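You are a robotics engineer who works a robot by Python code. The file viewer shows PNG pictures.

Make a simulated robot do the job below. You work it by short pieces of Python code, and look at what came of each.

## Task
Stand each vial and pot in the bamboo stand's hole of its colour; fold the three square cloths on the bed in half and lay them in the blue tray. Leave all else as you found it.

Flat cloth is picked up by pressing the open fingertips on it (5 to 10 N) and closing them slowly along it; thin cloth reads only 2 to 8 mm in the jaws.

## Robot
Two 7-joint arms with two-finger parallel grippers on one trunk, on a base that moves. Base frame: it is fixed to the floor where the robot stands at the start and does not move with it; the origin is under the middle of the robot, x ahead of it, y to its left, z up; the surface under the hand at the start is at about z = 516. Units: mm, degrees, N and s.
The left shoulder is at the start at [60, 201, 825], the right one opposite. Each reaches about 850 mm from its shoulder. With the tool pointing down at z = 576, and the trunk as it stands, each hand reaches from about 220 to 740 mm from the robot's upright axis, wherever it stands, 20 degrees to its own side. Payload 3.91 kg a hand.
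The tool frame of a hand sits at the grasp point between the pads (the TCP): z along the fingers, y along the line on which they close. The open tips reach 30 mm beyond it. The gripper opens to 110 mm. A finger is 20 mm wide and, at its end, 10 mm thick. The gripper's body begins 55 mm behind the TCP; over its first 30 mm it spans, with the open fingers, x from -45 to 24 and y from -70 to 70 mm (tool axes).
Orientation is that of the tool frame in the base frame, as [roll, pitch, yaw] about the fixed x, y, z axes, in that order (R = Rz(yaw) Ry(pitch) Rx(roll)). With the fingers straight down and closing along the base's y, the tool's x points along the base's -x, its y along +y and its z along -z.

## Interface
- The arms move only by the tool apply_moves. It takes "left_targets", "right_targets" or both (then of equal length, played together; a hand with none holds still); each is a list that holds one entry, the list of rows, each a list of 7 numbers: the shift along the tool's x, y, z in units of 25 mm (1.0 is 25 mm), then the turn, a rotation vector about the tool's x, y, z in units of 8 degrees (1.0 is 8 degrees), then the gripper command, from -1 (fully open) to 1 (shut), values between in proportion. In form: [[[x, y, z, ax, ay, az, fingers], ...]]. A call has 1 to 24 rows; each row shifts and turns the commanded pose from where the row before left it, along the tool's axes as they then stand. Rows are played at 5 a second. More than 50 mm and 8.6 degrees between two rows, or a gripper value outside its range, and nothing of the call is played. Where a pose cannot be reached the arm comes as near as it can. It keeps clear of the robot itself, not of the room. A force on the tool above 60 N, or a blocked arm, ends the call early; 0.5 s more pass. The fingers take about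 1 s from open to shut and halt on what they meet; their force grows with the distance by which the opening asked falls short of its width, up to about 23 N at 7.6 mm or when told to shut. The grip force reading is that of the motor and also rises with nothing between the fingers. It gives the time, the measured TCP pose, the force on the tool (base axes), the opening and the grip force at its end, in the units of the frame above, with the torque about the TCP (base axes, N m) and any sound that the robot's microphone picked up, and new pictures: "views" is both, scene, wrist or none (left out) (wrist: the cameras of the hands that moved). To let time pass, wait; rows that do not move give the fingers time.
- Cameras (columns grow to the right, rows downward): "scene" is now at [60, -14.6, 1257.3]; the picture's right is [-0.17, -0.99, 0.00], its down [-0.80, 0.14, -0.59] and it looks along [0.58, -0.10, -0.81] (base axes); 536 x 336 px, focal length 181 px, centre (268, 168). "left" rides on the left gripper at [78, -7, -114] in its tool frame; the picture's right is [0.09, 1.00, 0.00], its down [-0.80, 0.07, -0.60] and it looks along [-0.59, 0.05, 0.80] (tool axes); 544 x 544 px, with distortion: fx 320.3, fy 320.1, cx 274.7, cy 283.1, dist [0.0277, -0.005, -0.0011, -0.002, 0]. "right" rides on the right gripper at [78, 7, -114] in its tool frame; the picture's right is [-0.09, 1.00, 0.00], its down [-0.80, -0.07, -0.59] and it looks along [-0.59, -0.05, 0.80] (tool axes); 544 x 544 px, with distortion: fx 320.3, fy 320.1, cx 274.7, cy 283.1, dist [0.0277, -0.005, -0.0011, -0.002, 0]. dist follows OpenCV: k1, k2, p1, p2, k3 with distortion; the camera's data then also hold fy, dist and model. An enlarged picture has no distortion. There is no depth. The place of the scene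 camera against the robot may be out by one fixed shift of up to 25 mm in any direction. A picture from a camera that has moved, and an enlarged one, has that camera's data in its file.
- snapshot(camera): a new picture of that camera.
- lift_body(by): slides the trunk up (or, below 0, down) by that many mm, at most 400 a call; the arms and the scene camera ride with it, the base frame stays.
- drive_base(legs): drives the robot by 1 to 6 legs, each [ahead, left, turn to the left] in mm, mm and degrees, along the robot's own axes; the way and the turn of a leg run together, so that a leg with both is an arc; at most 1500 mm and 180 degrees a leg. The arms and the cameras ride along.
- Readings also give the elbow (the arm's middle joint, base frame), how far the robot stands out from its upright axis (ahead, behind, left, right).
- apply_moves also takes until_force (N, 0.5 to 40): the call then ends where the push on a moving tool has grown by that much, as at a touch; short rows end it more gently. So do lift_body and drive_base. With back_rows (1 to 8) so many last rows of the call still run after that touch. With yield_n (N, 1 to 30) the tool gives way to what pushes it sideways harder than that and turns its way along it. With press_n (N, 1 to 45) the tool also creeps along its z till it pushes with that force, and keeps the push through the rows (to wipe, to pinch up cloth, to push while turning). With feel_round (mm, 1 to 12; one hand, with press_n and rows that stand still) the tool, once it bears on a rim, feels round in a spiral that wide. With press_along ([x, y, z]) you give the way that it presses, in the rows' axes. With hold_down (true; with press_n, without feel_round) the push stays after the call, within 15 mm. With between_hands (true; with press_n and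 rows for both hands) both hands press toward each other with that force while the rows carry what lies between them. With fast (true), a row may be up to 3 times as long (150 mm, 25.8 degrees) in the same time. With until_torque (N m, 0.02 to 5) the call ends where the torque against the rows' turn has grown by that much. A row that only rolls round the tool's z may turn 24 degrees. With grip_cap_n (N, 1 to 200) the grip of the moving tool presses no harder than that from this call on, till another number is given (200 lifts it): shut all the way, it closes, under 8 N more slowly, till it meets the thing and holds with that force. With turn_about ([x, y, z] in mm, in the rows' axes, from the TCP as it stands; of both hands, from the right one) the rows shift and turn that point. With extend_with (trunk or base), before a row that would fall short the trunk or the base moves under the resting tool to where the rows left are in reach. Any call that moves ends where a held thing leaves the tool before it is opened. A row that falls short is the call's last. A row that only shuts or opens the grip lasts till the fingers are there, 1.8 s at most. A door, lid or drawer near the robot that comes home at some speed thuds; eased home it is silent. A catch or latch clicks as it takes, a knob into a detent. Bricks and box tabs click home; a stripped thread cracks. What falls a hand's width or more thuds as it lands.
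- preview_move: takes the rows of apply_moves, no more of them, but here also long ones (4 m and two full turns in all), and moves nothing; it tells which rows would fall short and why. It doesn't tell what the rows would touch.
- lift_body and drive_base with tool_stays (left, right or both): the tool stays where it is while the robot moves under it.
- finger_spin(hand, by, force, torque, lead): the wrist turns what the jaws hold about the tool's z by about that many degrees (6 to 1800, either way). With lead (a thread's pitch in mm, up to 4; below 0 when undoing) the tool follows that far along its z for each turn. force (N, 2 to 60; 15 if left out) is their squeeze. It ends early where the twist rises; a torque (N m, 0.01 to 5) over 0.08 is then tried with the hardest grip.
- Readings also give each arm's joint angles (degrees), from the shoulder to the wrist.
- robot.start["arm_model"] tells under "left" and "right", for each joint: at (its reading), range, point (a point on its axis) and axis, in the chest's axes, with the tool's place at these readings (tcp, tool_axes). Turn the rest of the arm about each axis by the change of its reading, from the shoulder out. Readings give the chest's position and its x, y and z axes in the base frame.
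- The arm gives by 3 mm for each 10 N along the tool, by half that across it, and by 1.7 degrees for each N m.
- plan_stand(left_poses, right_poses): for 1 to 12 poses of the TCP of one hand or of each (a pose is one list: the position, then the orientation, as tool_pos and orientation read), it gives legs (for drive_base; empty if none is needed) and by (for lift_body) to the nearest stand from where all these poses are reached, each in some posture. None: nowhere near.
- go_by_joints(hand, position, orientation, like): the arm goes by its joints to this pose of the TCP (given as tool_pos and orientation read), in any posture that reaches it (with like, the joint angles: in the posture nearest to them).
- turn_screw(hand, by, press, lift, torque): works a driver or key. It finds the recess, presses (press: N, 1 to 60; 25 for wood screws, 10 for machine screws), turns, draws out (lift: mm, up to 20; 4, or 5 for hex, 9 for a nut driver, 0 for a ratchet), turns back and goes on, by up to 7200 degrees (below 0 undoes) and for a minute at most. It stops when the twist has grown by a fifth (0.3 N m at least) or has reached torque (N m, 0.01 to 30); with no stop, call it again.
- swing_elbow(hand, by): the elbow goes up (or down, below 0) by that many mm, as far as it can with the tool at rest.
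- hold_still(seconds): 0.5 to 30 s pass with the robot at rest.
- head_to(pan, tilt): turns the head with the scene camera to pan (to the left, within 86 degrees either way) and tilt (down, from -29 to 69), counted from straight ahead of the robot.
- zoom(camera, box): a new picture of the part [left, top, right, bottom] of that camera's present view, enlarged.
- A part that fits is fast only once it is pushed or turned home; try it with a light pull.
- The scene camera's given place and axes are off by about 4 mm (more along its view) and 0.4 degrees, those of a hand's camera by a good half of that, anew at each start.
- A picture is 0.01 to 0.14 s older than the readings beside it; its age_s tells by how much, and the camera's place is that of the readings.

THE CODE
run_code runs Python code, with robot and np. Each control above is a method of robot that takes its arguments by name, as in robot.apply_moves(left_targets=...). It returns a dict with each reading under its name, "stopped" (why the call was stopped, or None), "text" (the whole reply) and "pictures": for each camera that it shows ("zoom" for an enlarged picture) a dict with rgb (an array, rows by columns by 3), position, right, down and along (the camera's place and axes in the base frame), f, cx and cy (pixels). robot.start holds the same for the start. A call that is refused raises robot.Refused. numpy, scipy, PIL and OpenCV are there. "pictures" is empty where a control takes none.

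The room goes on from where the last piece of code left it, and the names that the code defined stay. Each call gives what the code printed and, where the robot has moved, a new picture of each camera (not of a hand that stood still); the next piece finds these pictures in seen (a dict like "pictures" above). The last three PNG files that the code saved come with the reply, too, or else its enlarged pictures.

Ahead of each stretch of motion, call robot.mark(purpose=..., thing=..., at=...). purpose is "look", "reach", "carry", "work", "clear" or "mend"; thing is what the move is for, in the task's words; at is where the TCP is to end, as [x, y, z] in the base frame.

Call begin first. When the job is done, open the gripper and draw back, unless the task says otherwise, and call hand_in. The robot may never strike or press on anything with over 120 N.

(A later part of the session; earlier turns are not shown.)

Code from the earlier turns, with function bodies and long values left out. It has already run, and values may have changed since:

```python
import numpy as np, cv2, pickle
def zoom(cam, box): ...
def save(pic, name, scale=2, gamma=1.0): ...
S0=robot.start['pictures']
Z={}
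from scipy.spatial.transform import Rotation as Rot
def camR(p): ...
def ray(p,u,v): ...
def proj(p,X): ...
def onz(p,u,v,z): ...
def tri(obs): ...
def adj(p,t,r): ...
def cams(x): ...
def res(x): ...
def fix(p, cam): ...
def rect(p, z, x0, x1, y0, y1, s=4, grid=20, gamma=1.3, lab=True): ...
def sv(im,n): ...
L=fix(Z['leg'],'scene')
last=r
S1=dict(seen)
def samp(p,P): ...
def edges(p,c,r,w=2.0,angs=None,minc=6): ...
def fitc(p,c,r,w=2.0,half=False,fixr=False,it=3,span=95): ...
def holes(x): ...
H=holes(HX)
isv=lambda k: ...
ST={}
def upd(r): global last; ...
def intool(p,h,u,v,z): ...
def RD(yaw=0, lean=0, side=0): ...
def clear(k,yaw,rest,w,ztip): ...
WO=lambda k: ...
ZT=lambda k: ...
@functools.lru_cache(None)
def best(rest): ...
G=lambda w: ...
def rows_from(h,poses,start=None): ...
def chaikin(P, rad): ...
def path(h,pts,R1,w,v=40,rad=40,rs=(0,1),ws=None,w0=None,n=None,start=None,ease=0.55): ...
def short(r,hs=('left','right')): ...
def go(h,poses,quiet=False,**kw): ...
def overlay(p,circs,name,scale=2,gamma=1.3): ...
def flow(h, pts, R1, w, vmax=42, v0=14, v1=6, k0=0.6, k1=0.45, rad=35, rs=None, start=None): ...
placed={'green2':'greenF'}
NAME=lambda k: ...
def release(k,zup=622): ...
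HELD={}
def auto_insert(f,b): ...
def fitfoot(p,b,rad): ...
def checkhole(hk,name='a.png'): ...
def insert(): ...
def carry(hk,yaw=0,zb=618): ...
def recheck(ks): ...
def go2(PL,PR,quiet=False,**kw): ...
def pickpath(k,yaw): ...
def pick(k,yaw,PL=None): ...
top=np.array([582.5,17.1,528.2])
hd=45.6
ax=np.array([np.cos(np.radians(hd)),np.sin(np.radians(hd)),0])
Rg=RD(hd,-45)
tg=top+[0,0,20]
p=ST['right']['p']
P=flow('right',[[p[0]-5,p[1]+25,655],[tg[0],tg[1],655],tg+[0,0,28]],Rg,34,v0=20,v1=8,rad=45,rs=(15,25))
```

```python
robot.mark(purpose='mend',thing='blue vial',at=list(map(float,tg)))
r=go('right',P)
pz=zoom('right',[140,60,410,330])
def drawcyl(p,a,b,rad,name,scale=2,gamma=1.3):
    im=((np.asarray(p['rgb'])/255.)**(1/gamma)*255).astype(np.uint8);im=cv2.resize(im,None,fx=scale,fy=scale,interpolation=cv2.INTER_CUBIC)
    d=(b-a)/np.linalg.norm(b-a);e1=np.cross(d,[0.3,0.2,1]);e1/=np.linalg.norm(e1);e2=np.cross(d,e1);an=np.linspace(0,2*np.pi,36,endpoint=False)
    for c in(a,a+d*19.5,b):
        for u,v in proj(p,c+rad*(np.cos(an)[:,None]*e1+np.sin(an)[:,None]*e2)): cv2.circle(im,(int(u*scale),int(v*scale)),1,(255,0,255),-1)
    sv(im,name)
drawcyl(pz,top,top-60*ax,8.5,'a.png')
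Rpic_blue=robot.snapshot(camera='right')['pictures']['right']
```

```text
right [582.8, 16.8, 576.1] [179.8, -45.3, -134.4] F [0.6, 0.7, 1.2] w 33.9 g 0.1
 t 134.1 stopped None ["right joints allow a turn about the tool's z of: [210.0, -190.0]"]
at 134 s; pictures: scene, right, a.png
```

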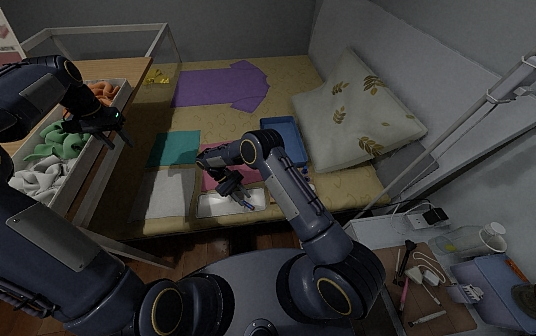

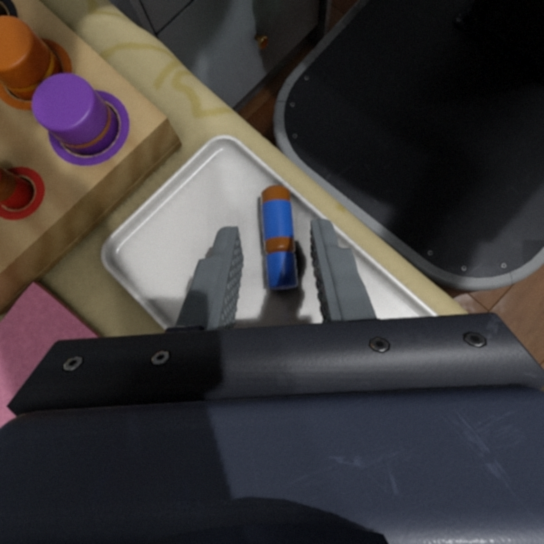

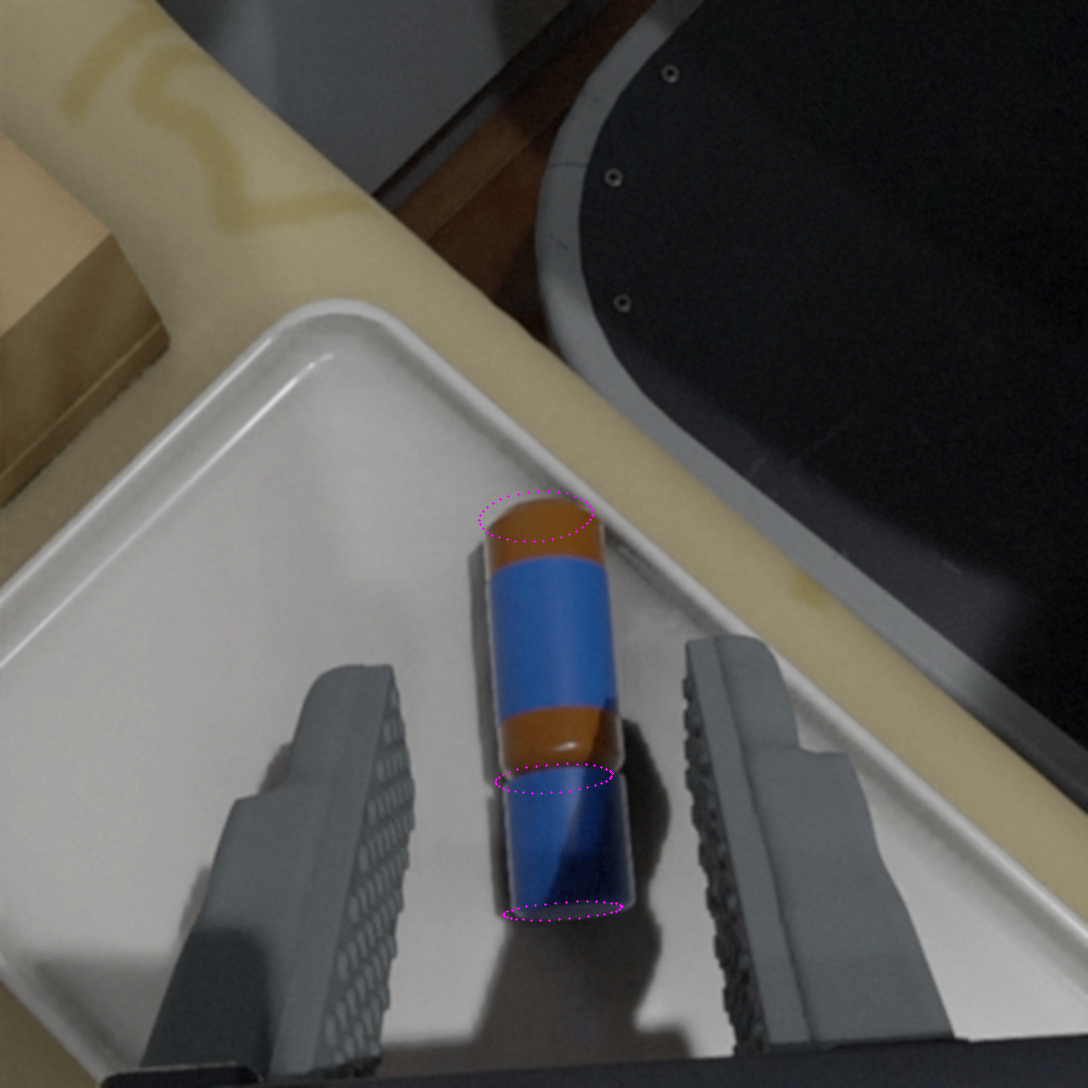

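```python
Z['deck']=zoom('right',[264,0,544,300])
sh=1.4*Rg.apply([0,1,0]);top=top+sh;tg=top+[0,0,20.3]
P=[(tg+[0,0,d],Rg,34) for d in(22,16,11,6,2.5,0)]
r=go('right',P,until_force=3)
p=ST['right']['p']
r=go('right',[(p,ST['right']['R'],0)],grip_cap_n=18)
pz=zoom('right',[140,60,410,330])
drawcyl(pz,top,top-60*ax,8.5,'a.png')
save(Z['deck'],'b.png',2,2.0)
```

```text
right [582.0, 18.6, 548.9] [180.0, -44.7, -134.1] F [0.7, 0.7, 1.4] w 33.9 g 0.1
 t 135.8 stopped None ["right joints allow a turn about the tool's z of: [210.0, -190.0]"]
right [581.8, 18.9, 548.8] [-179.9, -45.0, -134.2] F [1.1, 0.9, 2.8] w 16.8 g 15.8
 t 137.0 stopped None ["right joints allow a turn about the tool's z of: [210.0, -190.0]"]
at 137 s; pictures: scene, right, a.png, b.png
```

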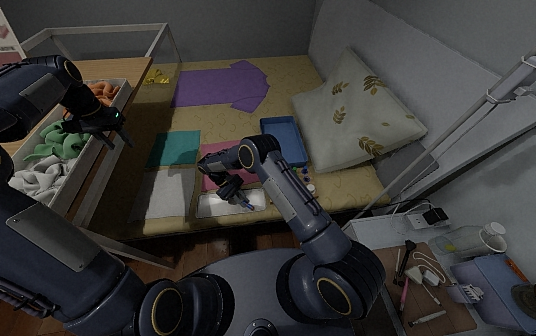

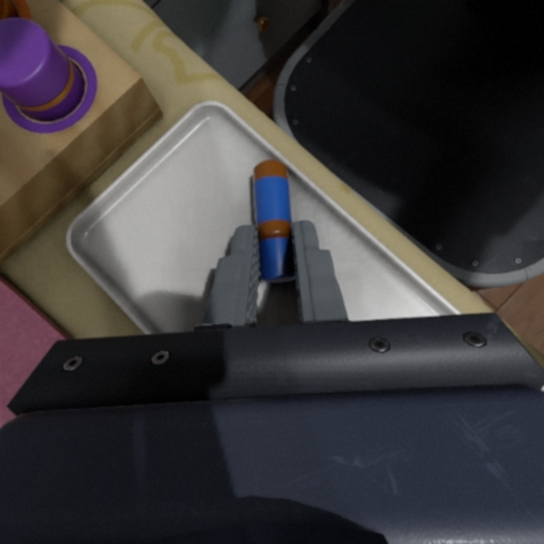

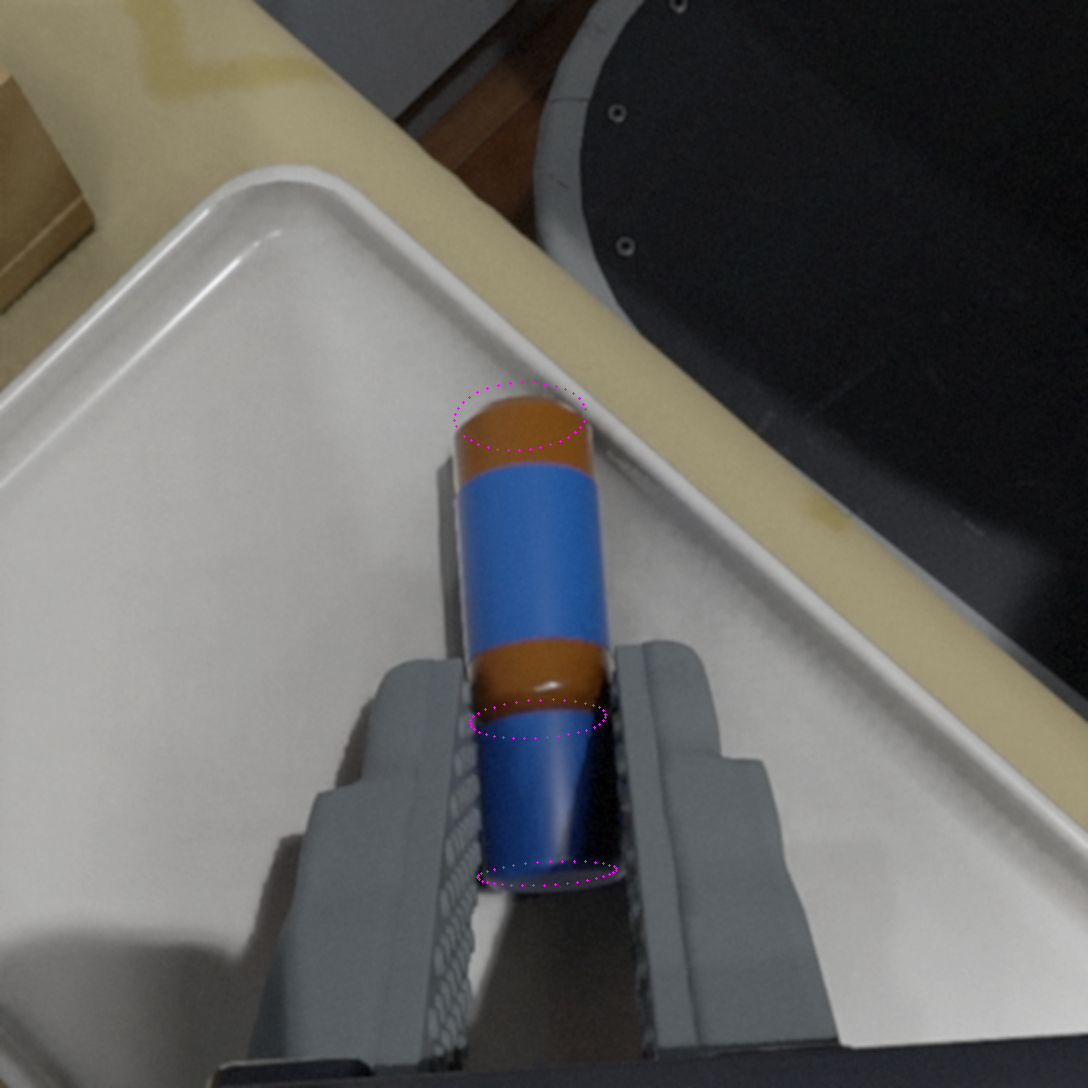

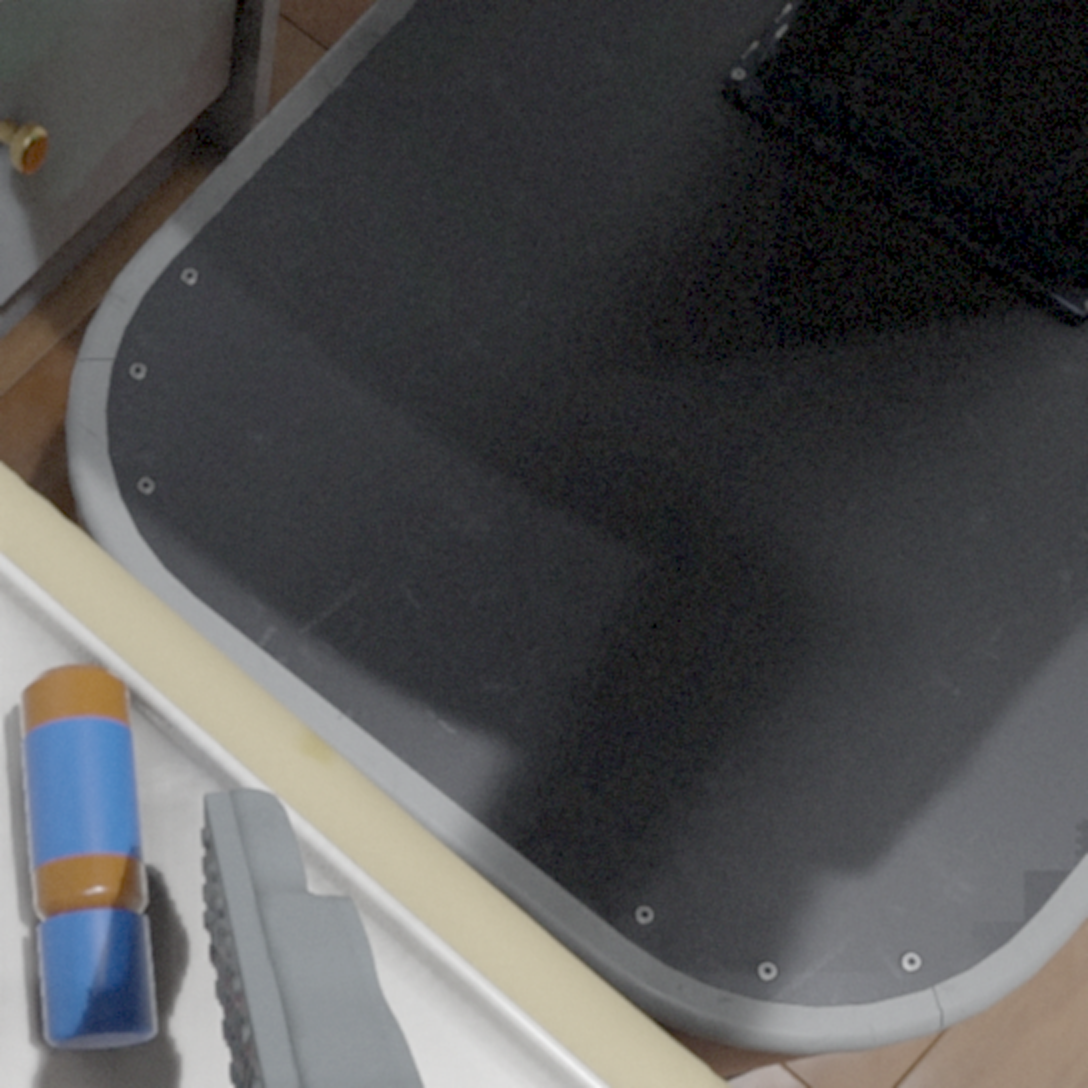

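```python
Rn=ST['right']['R'];pn=ST['right']['p']
top_t=Rn.inv().apply(top+0.9*ax-pn);top_t[1]=0
ax_t=Rn.inv().apply(ax);ax_t[1]=0;ax_t/=np.linalg.norm(ax_t)
Rp=RD(35,45);print(top_t,ax_t,Rp.apply(ax_t))
h=H['blueN']+[-0.5,0.3,0]
tp=np.array([h[0],h[1],552+60])-Rp.apply(top_t)
P=flow('right',[[pn[0],pn[1],685],[tp[0],tp[1],680],tp],Rp,0,v0=12,v1=8,k0=0.4,k1=0.35,rad=40,rs=(35,45))
print(len(P),tp)
pv=robot.preview_move(right_targets=[rows_from('right',P+[(tp-[0,0,30],Rp,0)])])['text'];print(pv)
if pv.startswith('every row'):
    robot.mark(purpose='carry',thing='blue vial',at=[tp[0],tp[1],tp[2]-30])
    r=go('right',P)
    pz=zoom('right',[165,110,385,330]);ps=fix(zoom('scene',[292,165,328,188]),'scene')
    Rn=ST['right']['R'];pn=ST['right']['p'];a=pn+Rn.apply(top_t);b=a-60*Rn.apply(ax_t)
    print(a,b,h)
    overlay(pz,[(H['blueN'],10,(0,255,255)),(b,8.5,(255,0,255)),(a,8.5,(255,0,255))],'a.png')
    overlay(ps,[(H['blueN'],10,(0,255,255)),(b,8.5,(255,0,255)),(a,8.5,(255,0,255))],'b.png',gamma=1.6)
```

```text
[-14.64   0.    14.49] [-0.71  0.   -0.71] [0. 0. 1.]
19 [ 621.61 -299.49  611.9 ]
every row is in reach
right [620.6, -301.3, 610.0] [179.9, 45.2, -145.2] F [-1.4, -1.2, -1.4] w 16.8 g 15.4
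 t 141.4 stopped None ["right joints allow a turn about the tool's z of: [330.0, -160.0]"]
[ 637.5  -289.52  610.17] [ 637.63 -289.34  550.17] [ 638.48 -287.67  544.6 ]
at 141 s; pictures: scene, right, a.png, b.png
```

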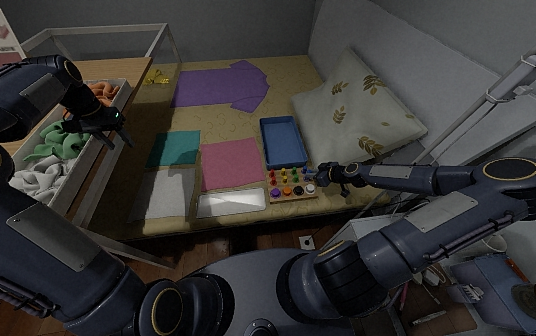

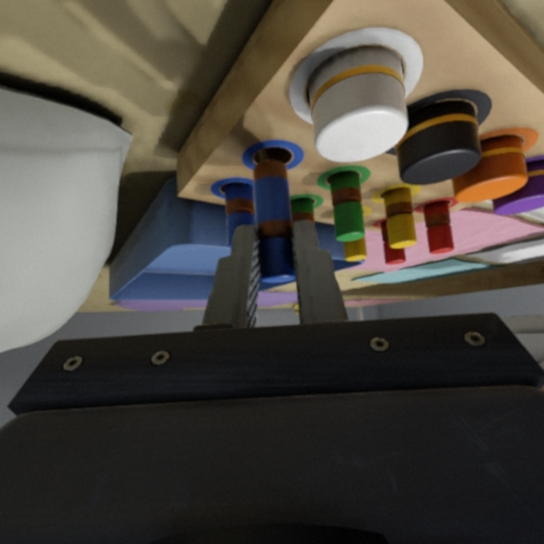

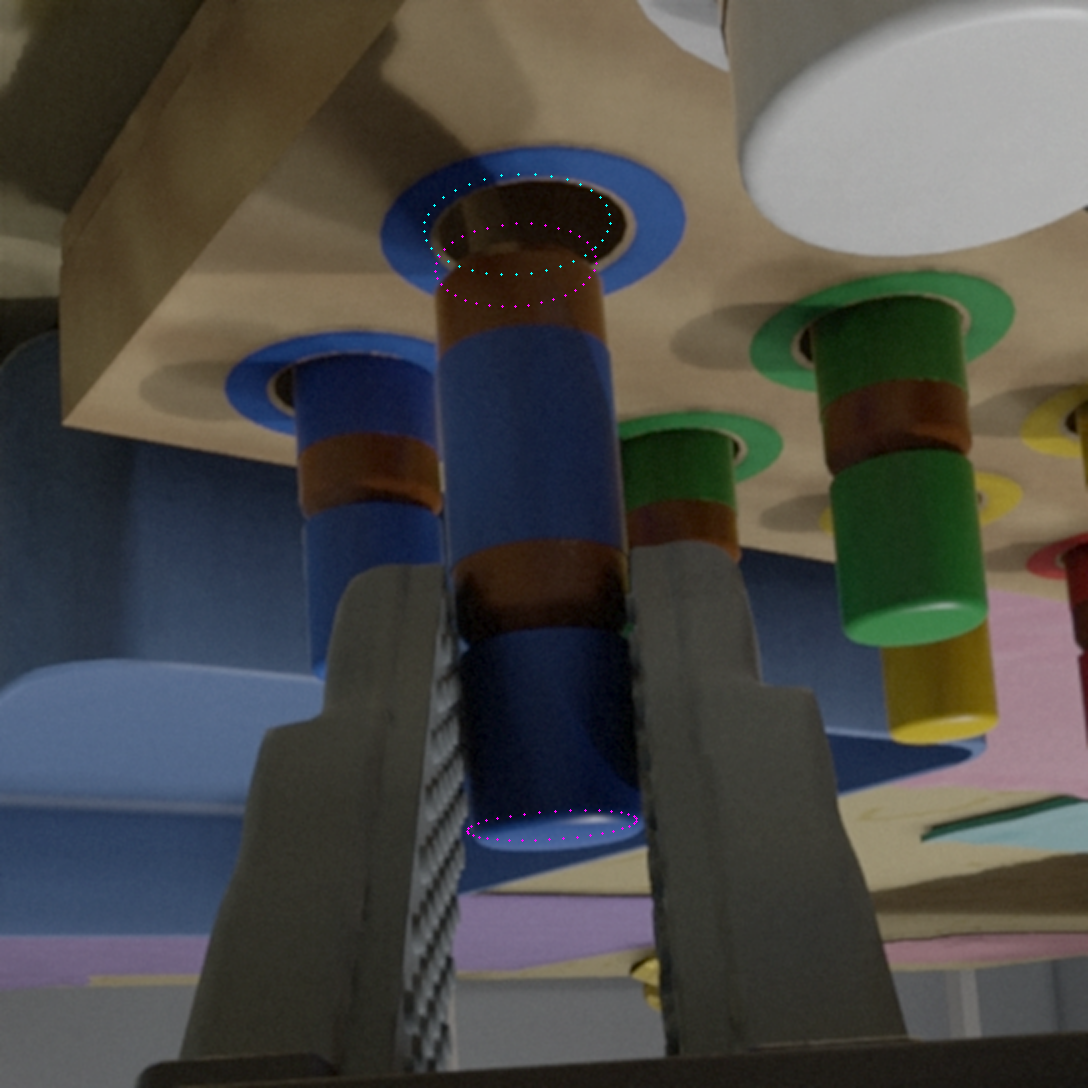

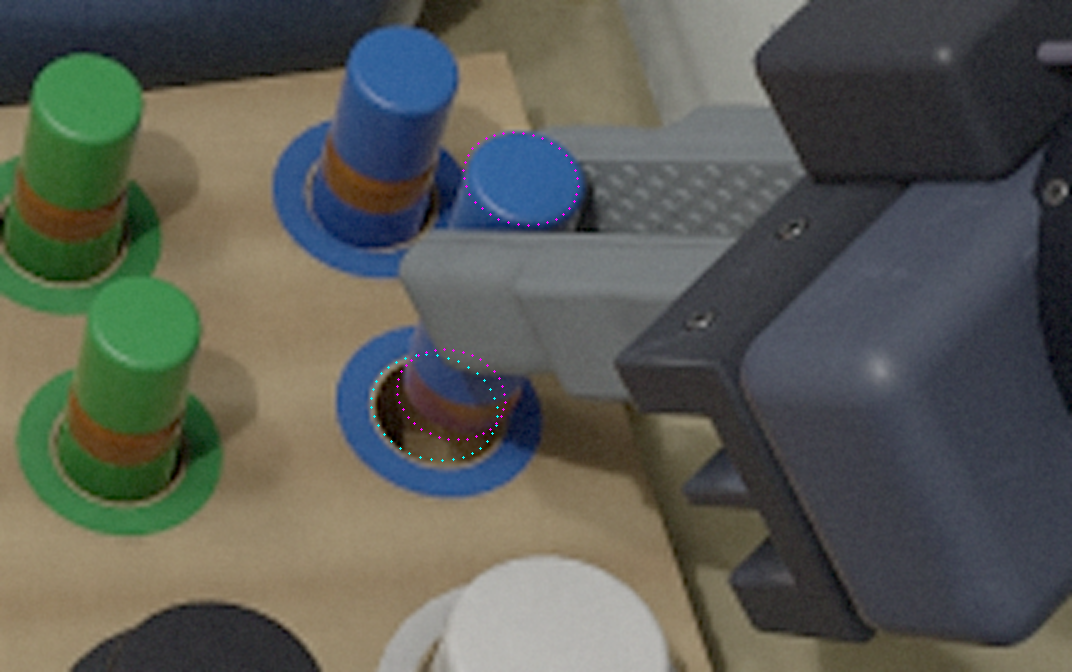

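```python
print(last['right_elbow'],last['right_joint angles'])
Z['side2']=zoom('scene',[356,180,536,320])
save(Z['side2'],'b.png',2,1.6)
pn=ST['right']['p'].copy();Rn=ST['right']['R'];t=pn+[1.4,2.3,0]
P=[(t-[0,0,d],Rn,0) for d in(1,4,8,13,18,22.5,26,28.5,30)]
r=go('right',P,until_force=3)
print('down by',pn[2]-ST['right']['p'][2],last['right_elbow'])
save(zoom('right',[165,110,385,330]),'a.png',2,1.3)
```

```text
[304.0, -498.0, 970.0] [72.0, 45.5, 45.7, 118.3, -13.0, 3.7, -71.3]
right [621.8, -298.4, 582.3] [179.8, 45.2, -145.2] F [-1.5, -1.4, -1.6] w 16.8 g 16.0
 t 143.9 stopped stopped in row 9 (right hand): the force on the tool changed by as much as was asked; the commanded pose now lies on the row's line, as far along as the tool got ["right joints allow a turn about the tool's z of: [360.0, -160.0]", "stopped in row 9 (right hand): the force on the tool changed by as much as was asked; the commanded pose now lies on the row's line, as far along as the tool got"]
down by 27.700000000000045 [316.0, -505.0, 946.0]
at 144 s; pictures: scene, right, b.png, a.png
```

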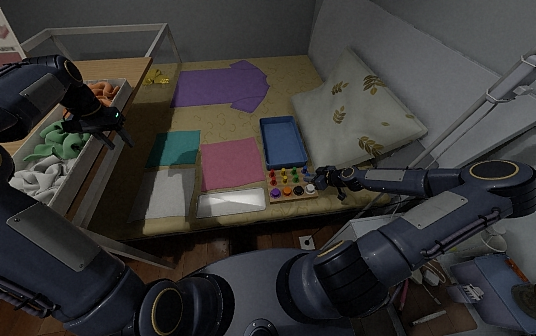

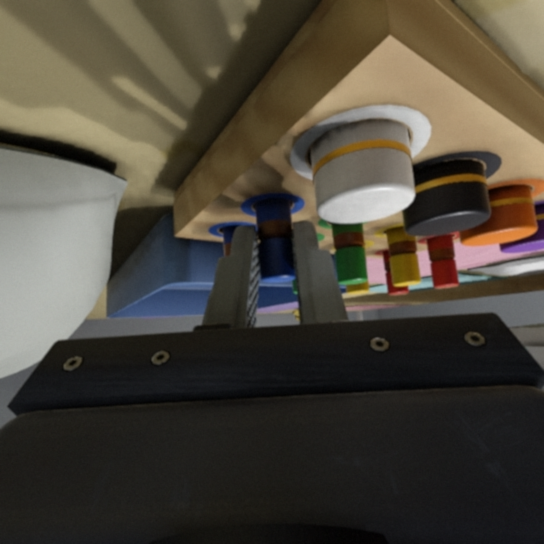

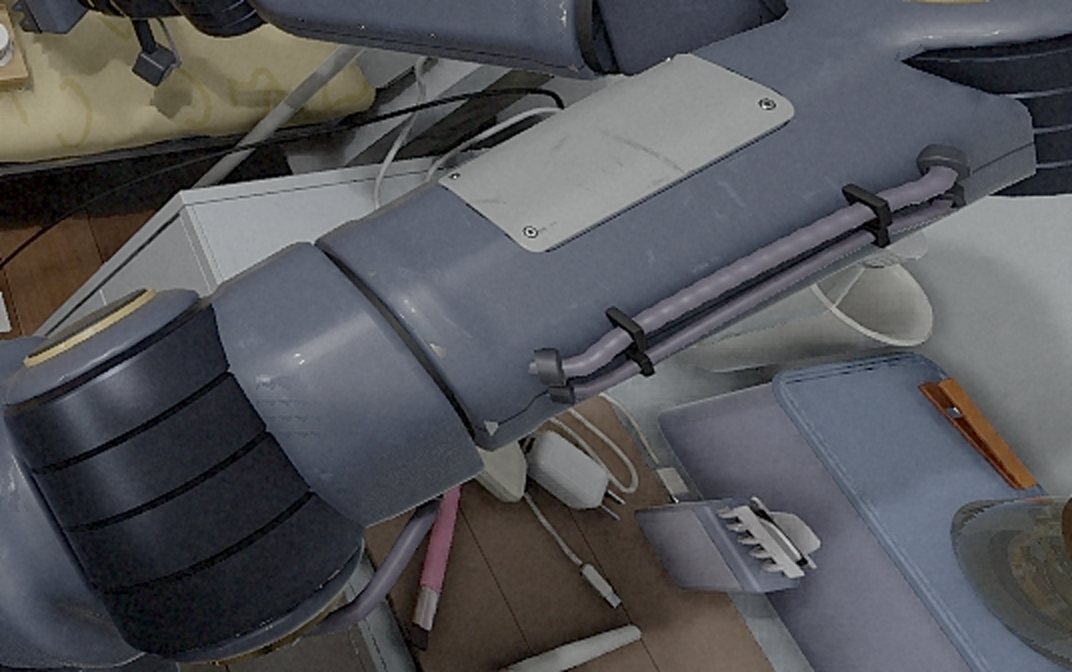

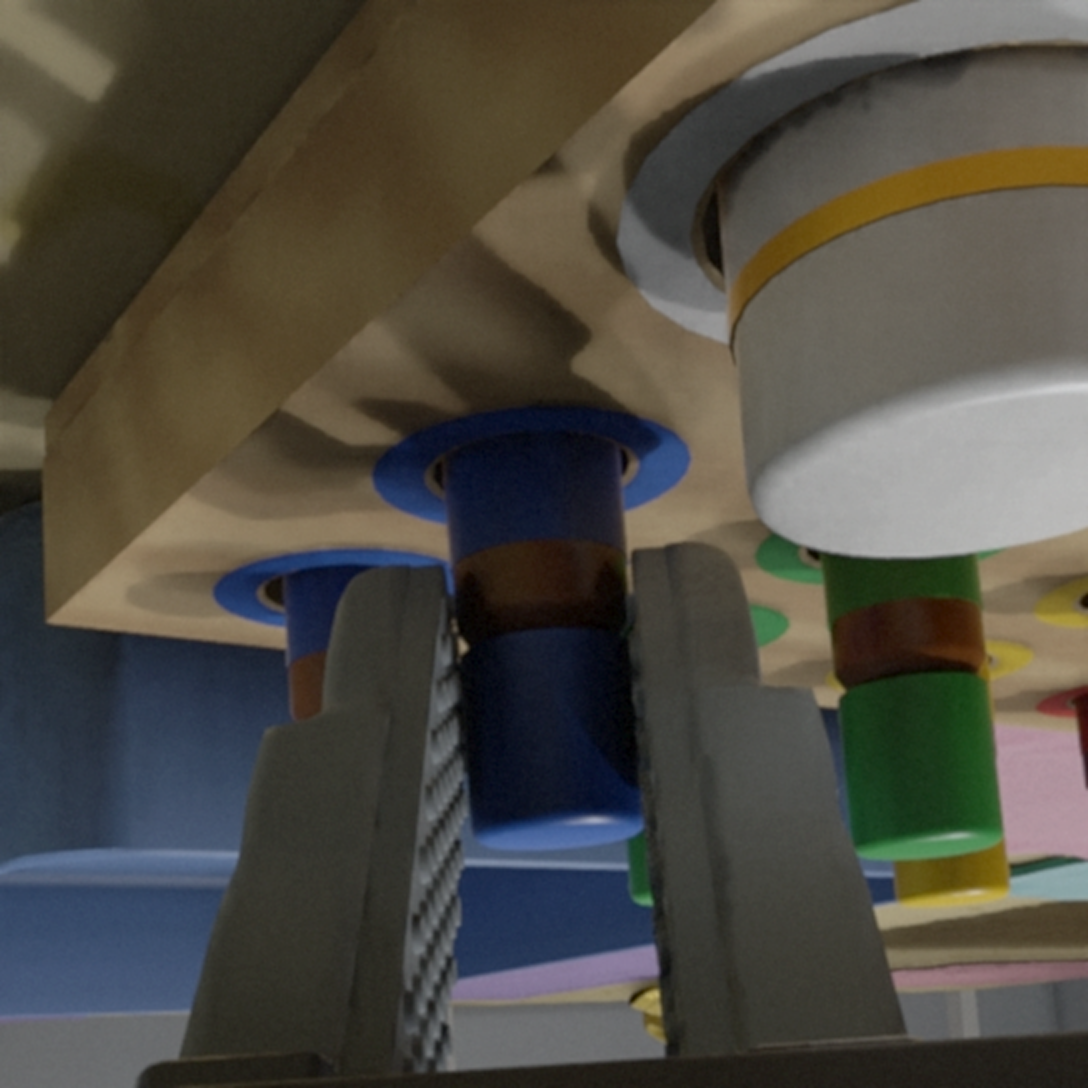

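```python
placed['blue1']='blueN'
SA=fix(S0['scene'],'scene');SB=fix(Rscene,'scene') if 'Rscene' in globals() else fix(S1['scene'],'scene')
a=np.asarray(S0['scene']['rgb'])[0:260,336:536];b=np.asarray(S1['scene']['rgb'])[0:260,336:536]
save(np.hstack([a,b]),'a.png',3,1.5)
save(Z['under2'],'b.png',2,2.4)
save(Z['Rbase2'],'c.png',2,1.8)
```

```text
at 144 s; pictures: a.png, b.png, c.png
```

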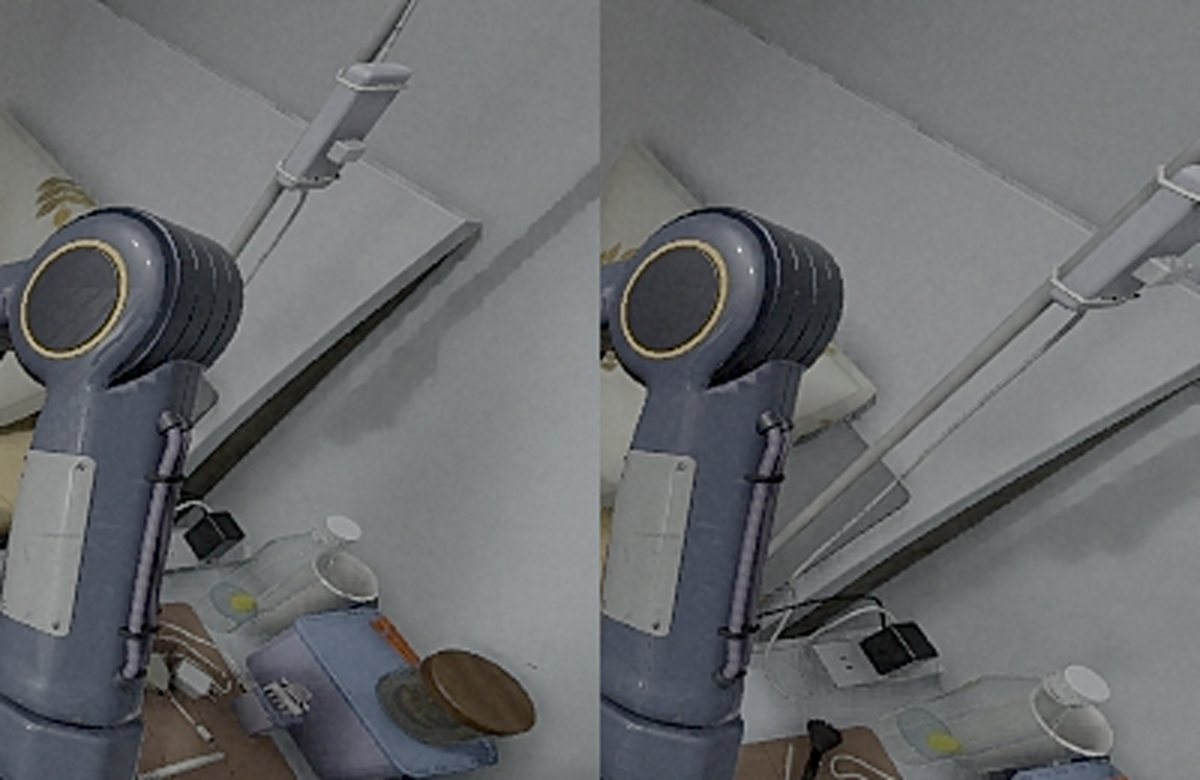

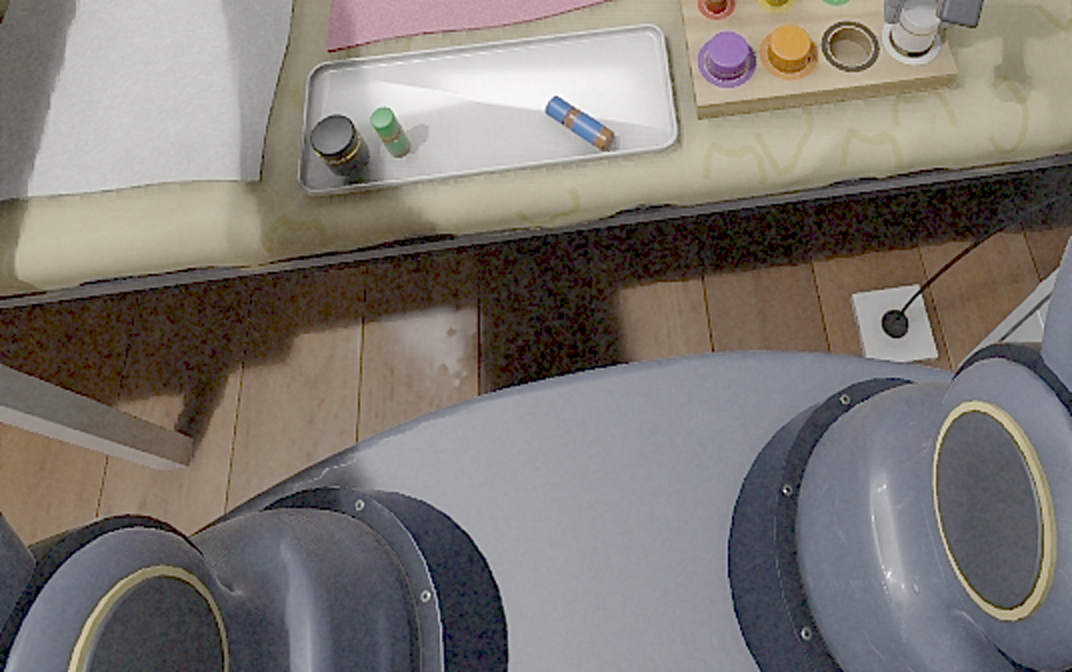

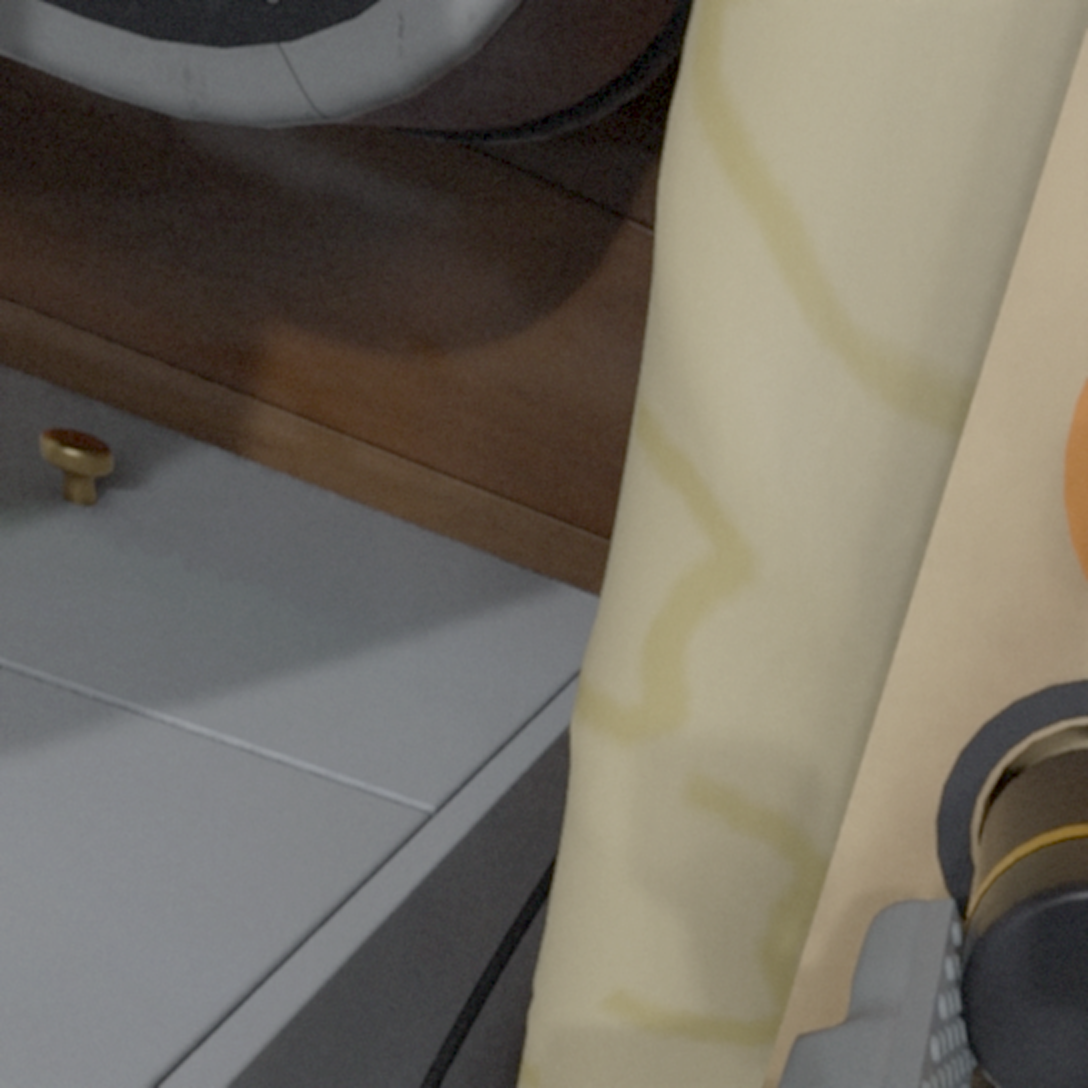

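```python
np.set_printoptions(precision=1)
print('pole',tri([(SA,429.7,57.3),(SB,487.7,93.3)]),tri([(SA,336+340/3,77/3),(SB,336+560/3,175/3)]))
print('seam',tri([(Z['Rbase2'],281/2,43/2),(Z['deck'],113/2,359/2)]))
print('knob',tri([(Z['Rbase2'],77/2,445/2),(Z['deck'],35/2,150/2)]))
zd=tri([(Z['Rbase2'],281/2,43/2),(Z['deck'],113/2,359/2)])[0][2]
for uv in[(380,2),(200,190),(68,430),(85,530),(160,590),(560,940),(750,1040),(940,1030),(1086,900),(730,95),(1086,325)]:
    print(uv,onz(Z['deck'],uv[0]/2,uv[1]/2,zd-10)-[169,0,0])
B2=fix(Z['blue2'],'scene');B1=fix(Z['bluez'],'scene')
print('tray rim corner',tri([(B2,165/2,113/2),(B1,227/2,128/2)]),tri([(B2,665/2,560/2),(B1,673/2,497/2)]))
print('pillow',tri([(SA,336+0,0),(SB,336,0)]) if 0 else '')
U=fix(Z['under2'],'scene')
for z in(380,420,450,480): print(z,'frame low edge',onz(U,500/2,243/2,z),onz(L,900/2,372/2,z), 'top',onz(U,500/2,233/2,z),onz(L,900/2,360/2,z))
sv(rect(B2,572,680,1120,-400,-60,s=2.5,grid=20),'a.png')
sv(rect(fix(Z['cloths2'],'scene'),520,530,1140,-130,540,s=1.8,grid=50,gamma=1.5),'b.png')
sv(rect(Z['r1_stand'],572,680,800,-360,-80,s=3,grid=20),'c.png')
```

```text
pole (array([ 479.7, -534.5, 1048. ]), [np.float64(0.8226839282382584), np.float64(0.8226839282386835)]) (array([ 480.9, -531.8, 1114.5]), [np.float64(0.41536124302054145), np.float64(0.4153612430205765)])
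seam (array([ 331.6, -210.5,  246.9]), [np.float64(0.09621147720048394), np.float64(0.09621147720048931)])
knob (array([ 212.5, -375.6,  154.8]), [np.float64(0.06279047768527692), np.float64(0.06279047768544918)])
(380, 2) [ -56.9 -241.4  236.9]
(200, 190) [  68.7 -241.6  236.9]
(68, 430) [ 195.5 -208.3  236.9]
(85, 530) [ 226.2 -170.8  236.9]
(160, 590) [ 226.3 -127.5  236.9]
(560, 940) [236.7  94.4 236.9]
(750, 1040) [220.3 174.3 236.9]
(940, 1030) [169.8 225.6 236.9]
(1086, 900) [ 91.4 236.6 236.9]
(730, 95) [-114.2  -89.2  236.9]
(1086, 325) [-115.2   92.9  236.9]
tray rim corner (array([1074. , -135.1,  571.2]), [np.float64(0.3973239616507591), np.float64(0.39732396165075545)]) (array([ 724.4, -312.2,  572.1]), [np.float64(0.16046465635688573), np.float64(0.16046465635695942)])
pillow 
380 frame low edge [528.5  86.  380. ] [554.2 225.9 380. ] top [537.6  85.5 380. ] [567.4 226.2 380. ]
420 frame low edge [514.6  80.6 420. ] [531.4 214.1 420. ] top [523.3  80.  420. ] [544.  214.4 420. ]
450 frame low edge [504.1  76.5 450. ] [514.3 205.3 450. ] top [512.5  76.  450. ] [526.4 205.6 450. ]
480 frame low edge [493.6  72.4 480. ] [497.2 196.4 480. ] top [501.7  71.9 480. ] [508.9 196.7 480. ]
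at 144 s; pictures: a.png, b.png, c.png
```

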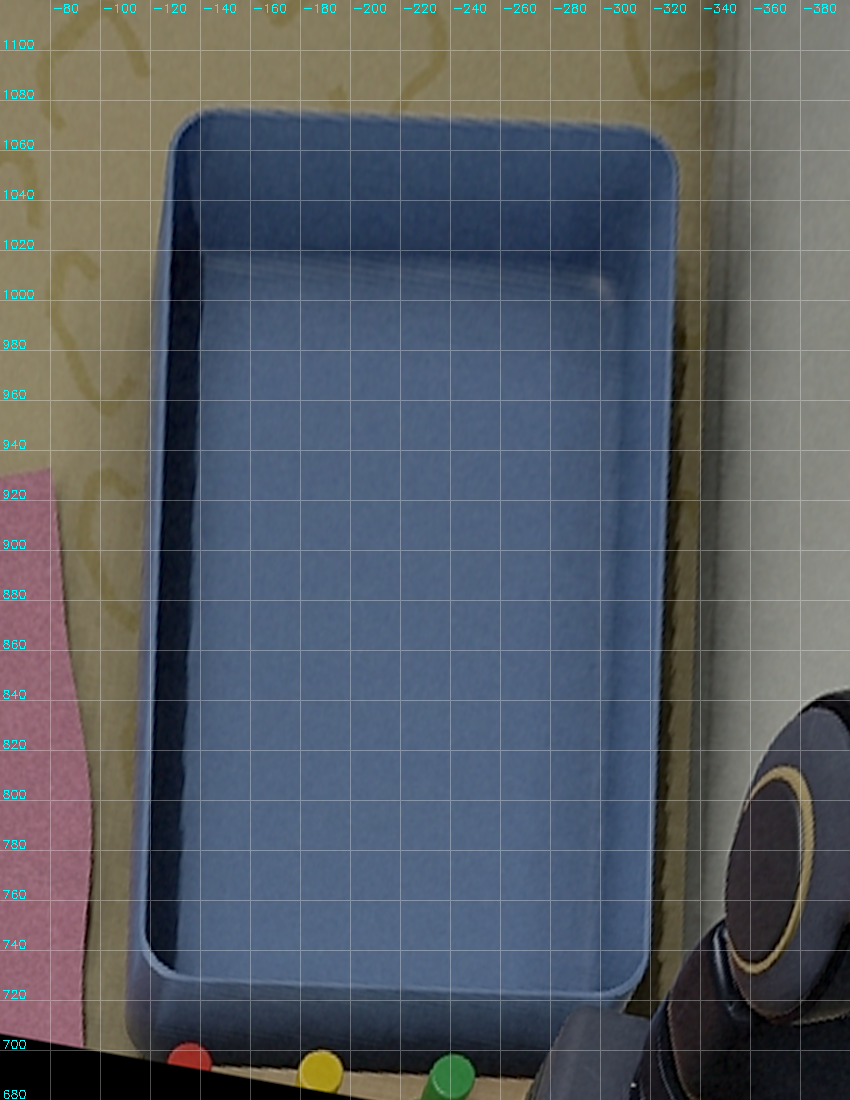

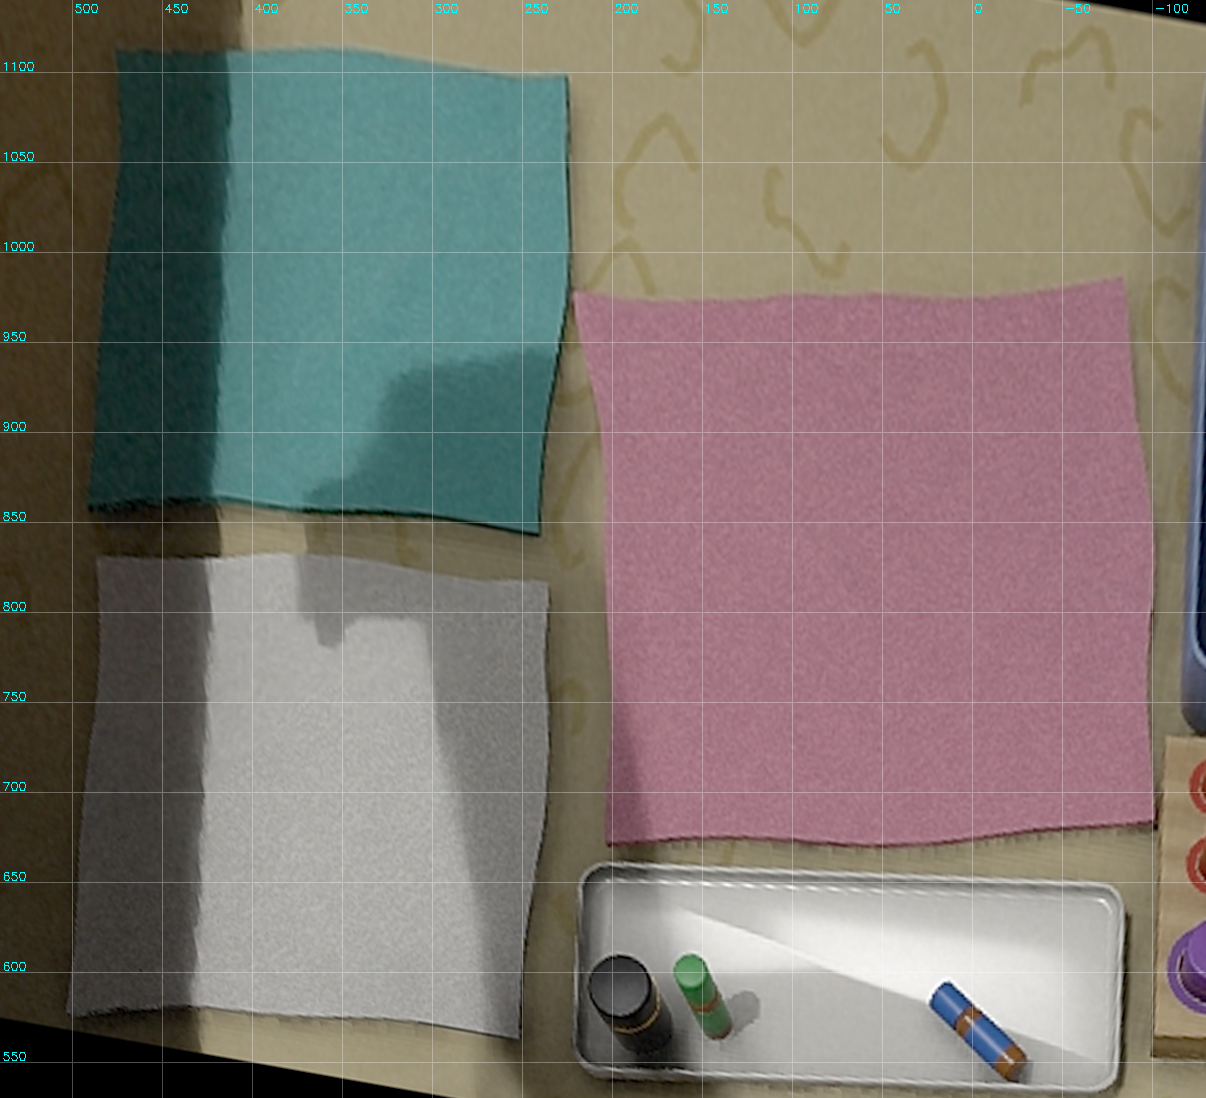

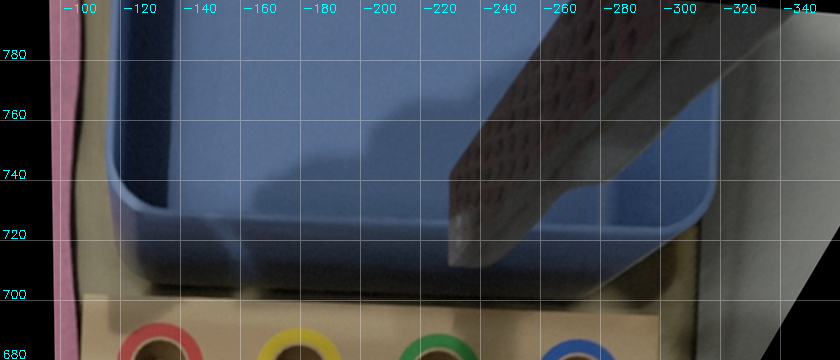

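```python
p=ST['right']['p'];R=ST['right']['R']
robot.mark(purpose='clear',thing='blue vial',at=[p[0],p[1],p[2]+70])
r=go('right',[(p,R,29)],grip_cap_n=200)
r=upd(robot.lift_body(by=70));short(r);print(r['right_elbow'],r['chest position'])
def base(): return np.array(last['robot x, y, heading'],float)
def to_now(P,B):  # world point to be reached once the base is at B -> world point now
    b=base();v=Rot.from_euler('z',b[2]-B[2],degrees=True).apply(np.array(P,float)-[B[0],B[1],0]);return v+[b[0],b[1],0]
def leg(B):
    b=base();th=B[2]-b[2];d=Rot.from_euler('z',-b[2]-th/2,degrees=True).apply([B[0]-b[0],B[1]-b[1],0])/np.sinc(th/360)
    return [float(d[0]),float(d[1]),float(th)]
T=[400,22,-30]
pl=to_now([824,171,680],T);pr=to_now([832,-69,660],T);print(pl,pr,leg(T))
PR=flow('right',[pr],RD(122),50,v0=16,v1=12,rs=(20,0))
PL=path('left',[pl],RD(122),50,n=len(PR),ease=0.15)
print(len(PR),len(PL),np.abs(np.array(rows_from('left',PL))[:,3:6]).max())
```

```text
right [622.5, -298.7, 582.6] [179.8, 45.2, -145.2] F [-1.7, -1.2, -1.3] w 28.9 g 0.0
 t 144.6 stopped None ["right joints allow a turn about the tool's z of: [360.0, -160.0]"]
left [699.7, 363.4, 920.2] [-180.0, -0.3, 179.8] F [0.2, 0.2, -0.1] w 49.9 g 0.2
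right [622.4, -298.6, 651.7] [179.7, 45.2, -145.2] F [-1.6, -1.1, -1.5] w 28.9 g 0.1
 t 146.0 stopped None []
[316.0, -506.0, 1015.0] [171.3, -0.3, 896.1]
[460.4 341.5 680. ] [588.  138.1 660. ] [220.0568503534486, 82.2118704752453, -30.2]
16 16 0.9546849249472276
at 146 s; pictures: scene, right, left
```

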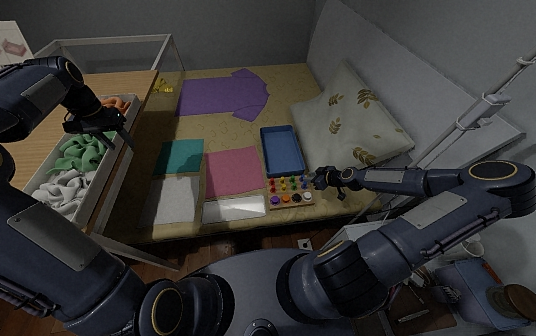

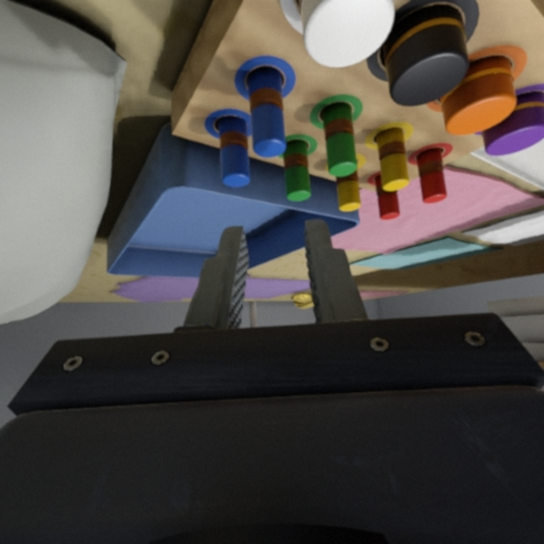

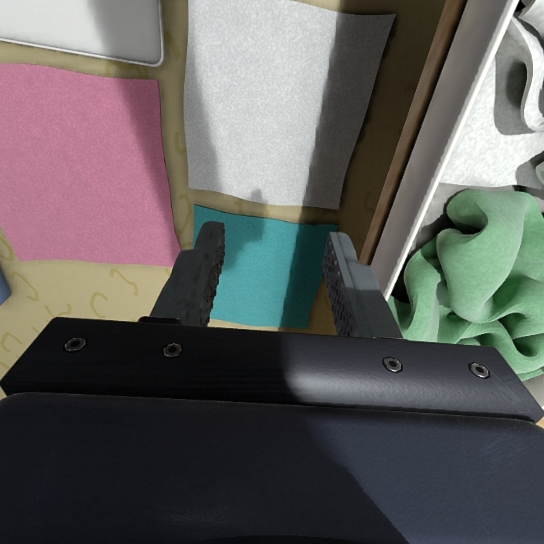

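```python
S3=dict(seen)
Z['box3']=zoom('scene',[0,60,200,260]);X3=fix(Z['box3'],'scene')
Z['stand3']=zoom('scene',[255,168,325,212])
save(Z['box3'],'a.png',2,1.5);save(Z['stand3'],'b.png',2,1.3)
L3=S3['left']
print(robot.preview_move(left_targets=[rows_from('left',PL)],right_targets=[rows_from('right',PR)])['text'])
S3s=fix(S3['scene'],'scene')
print('box far corner',tri([(SB,126.5,79.5),(S3s,138.5,95.5),(SA,136,61)]))
for z in(800,830,860,890): print(z,'rim by left',onz(L3,455,160,z),'by scene',onz(S3s,123,150,z))
for z in(730,755,780): print(z,'table edge by left',onz(L3,405,160,z),onz(L3,425,160,z))
```

```text
every row is in reach
box far corner (array([1051.7,  416.4,  868. ]), [np.float64(1.6930601333905673), np.float64(5.471562074002761), np.float64(3.8534338615327224)])
800 rim by left [675.5 488.9 800. ] by scene [787.5 445.2 800. ]
830 rim by left [668.7 472.  830. ] by scene [755.6 418.2 830. ]
860 rim by left [661.9 455.1 860. ] by scene [723.6 391.1 860. ]
890 rim by left [655.  438.3 890. ] by scene [691.7 364.  890. ]
730 table edge by left [695. 483. 730.] [693.6 501.1 730. ]
755 table edge by left [689.  472.6 755. ] [687.7 489.3 755. ]
780 table edge by left [683.  462.3 780. ] [681.8 477.5 780. ]
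at 146 s; pictures: scene, a.png, b.png
```

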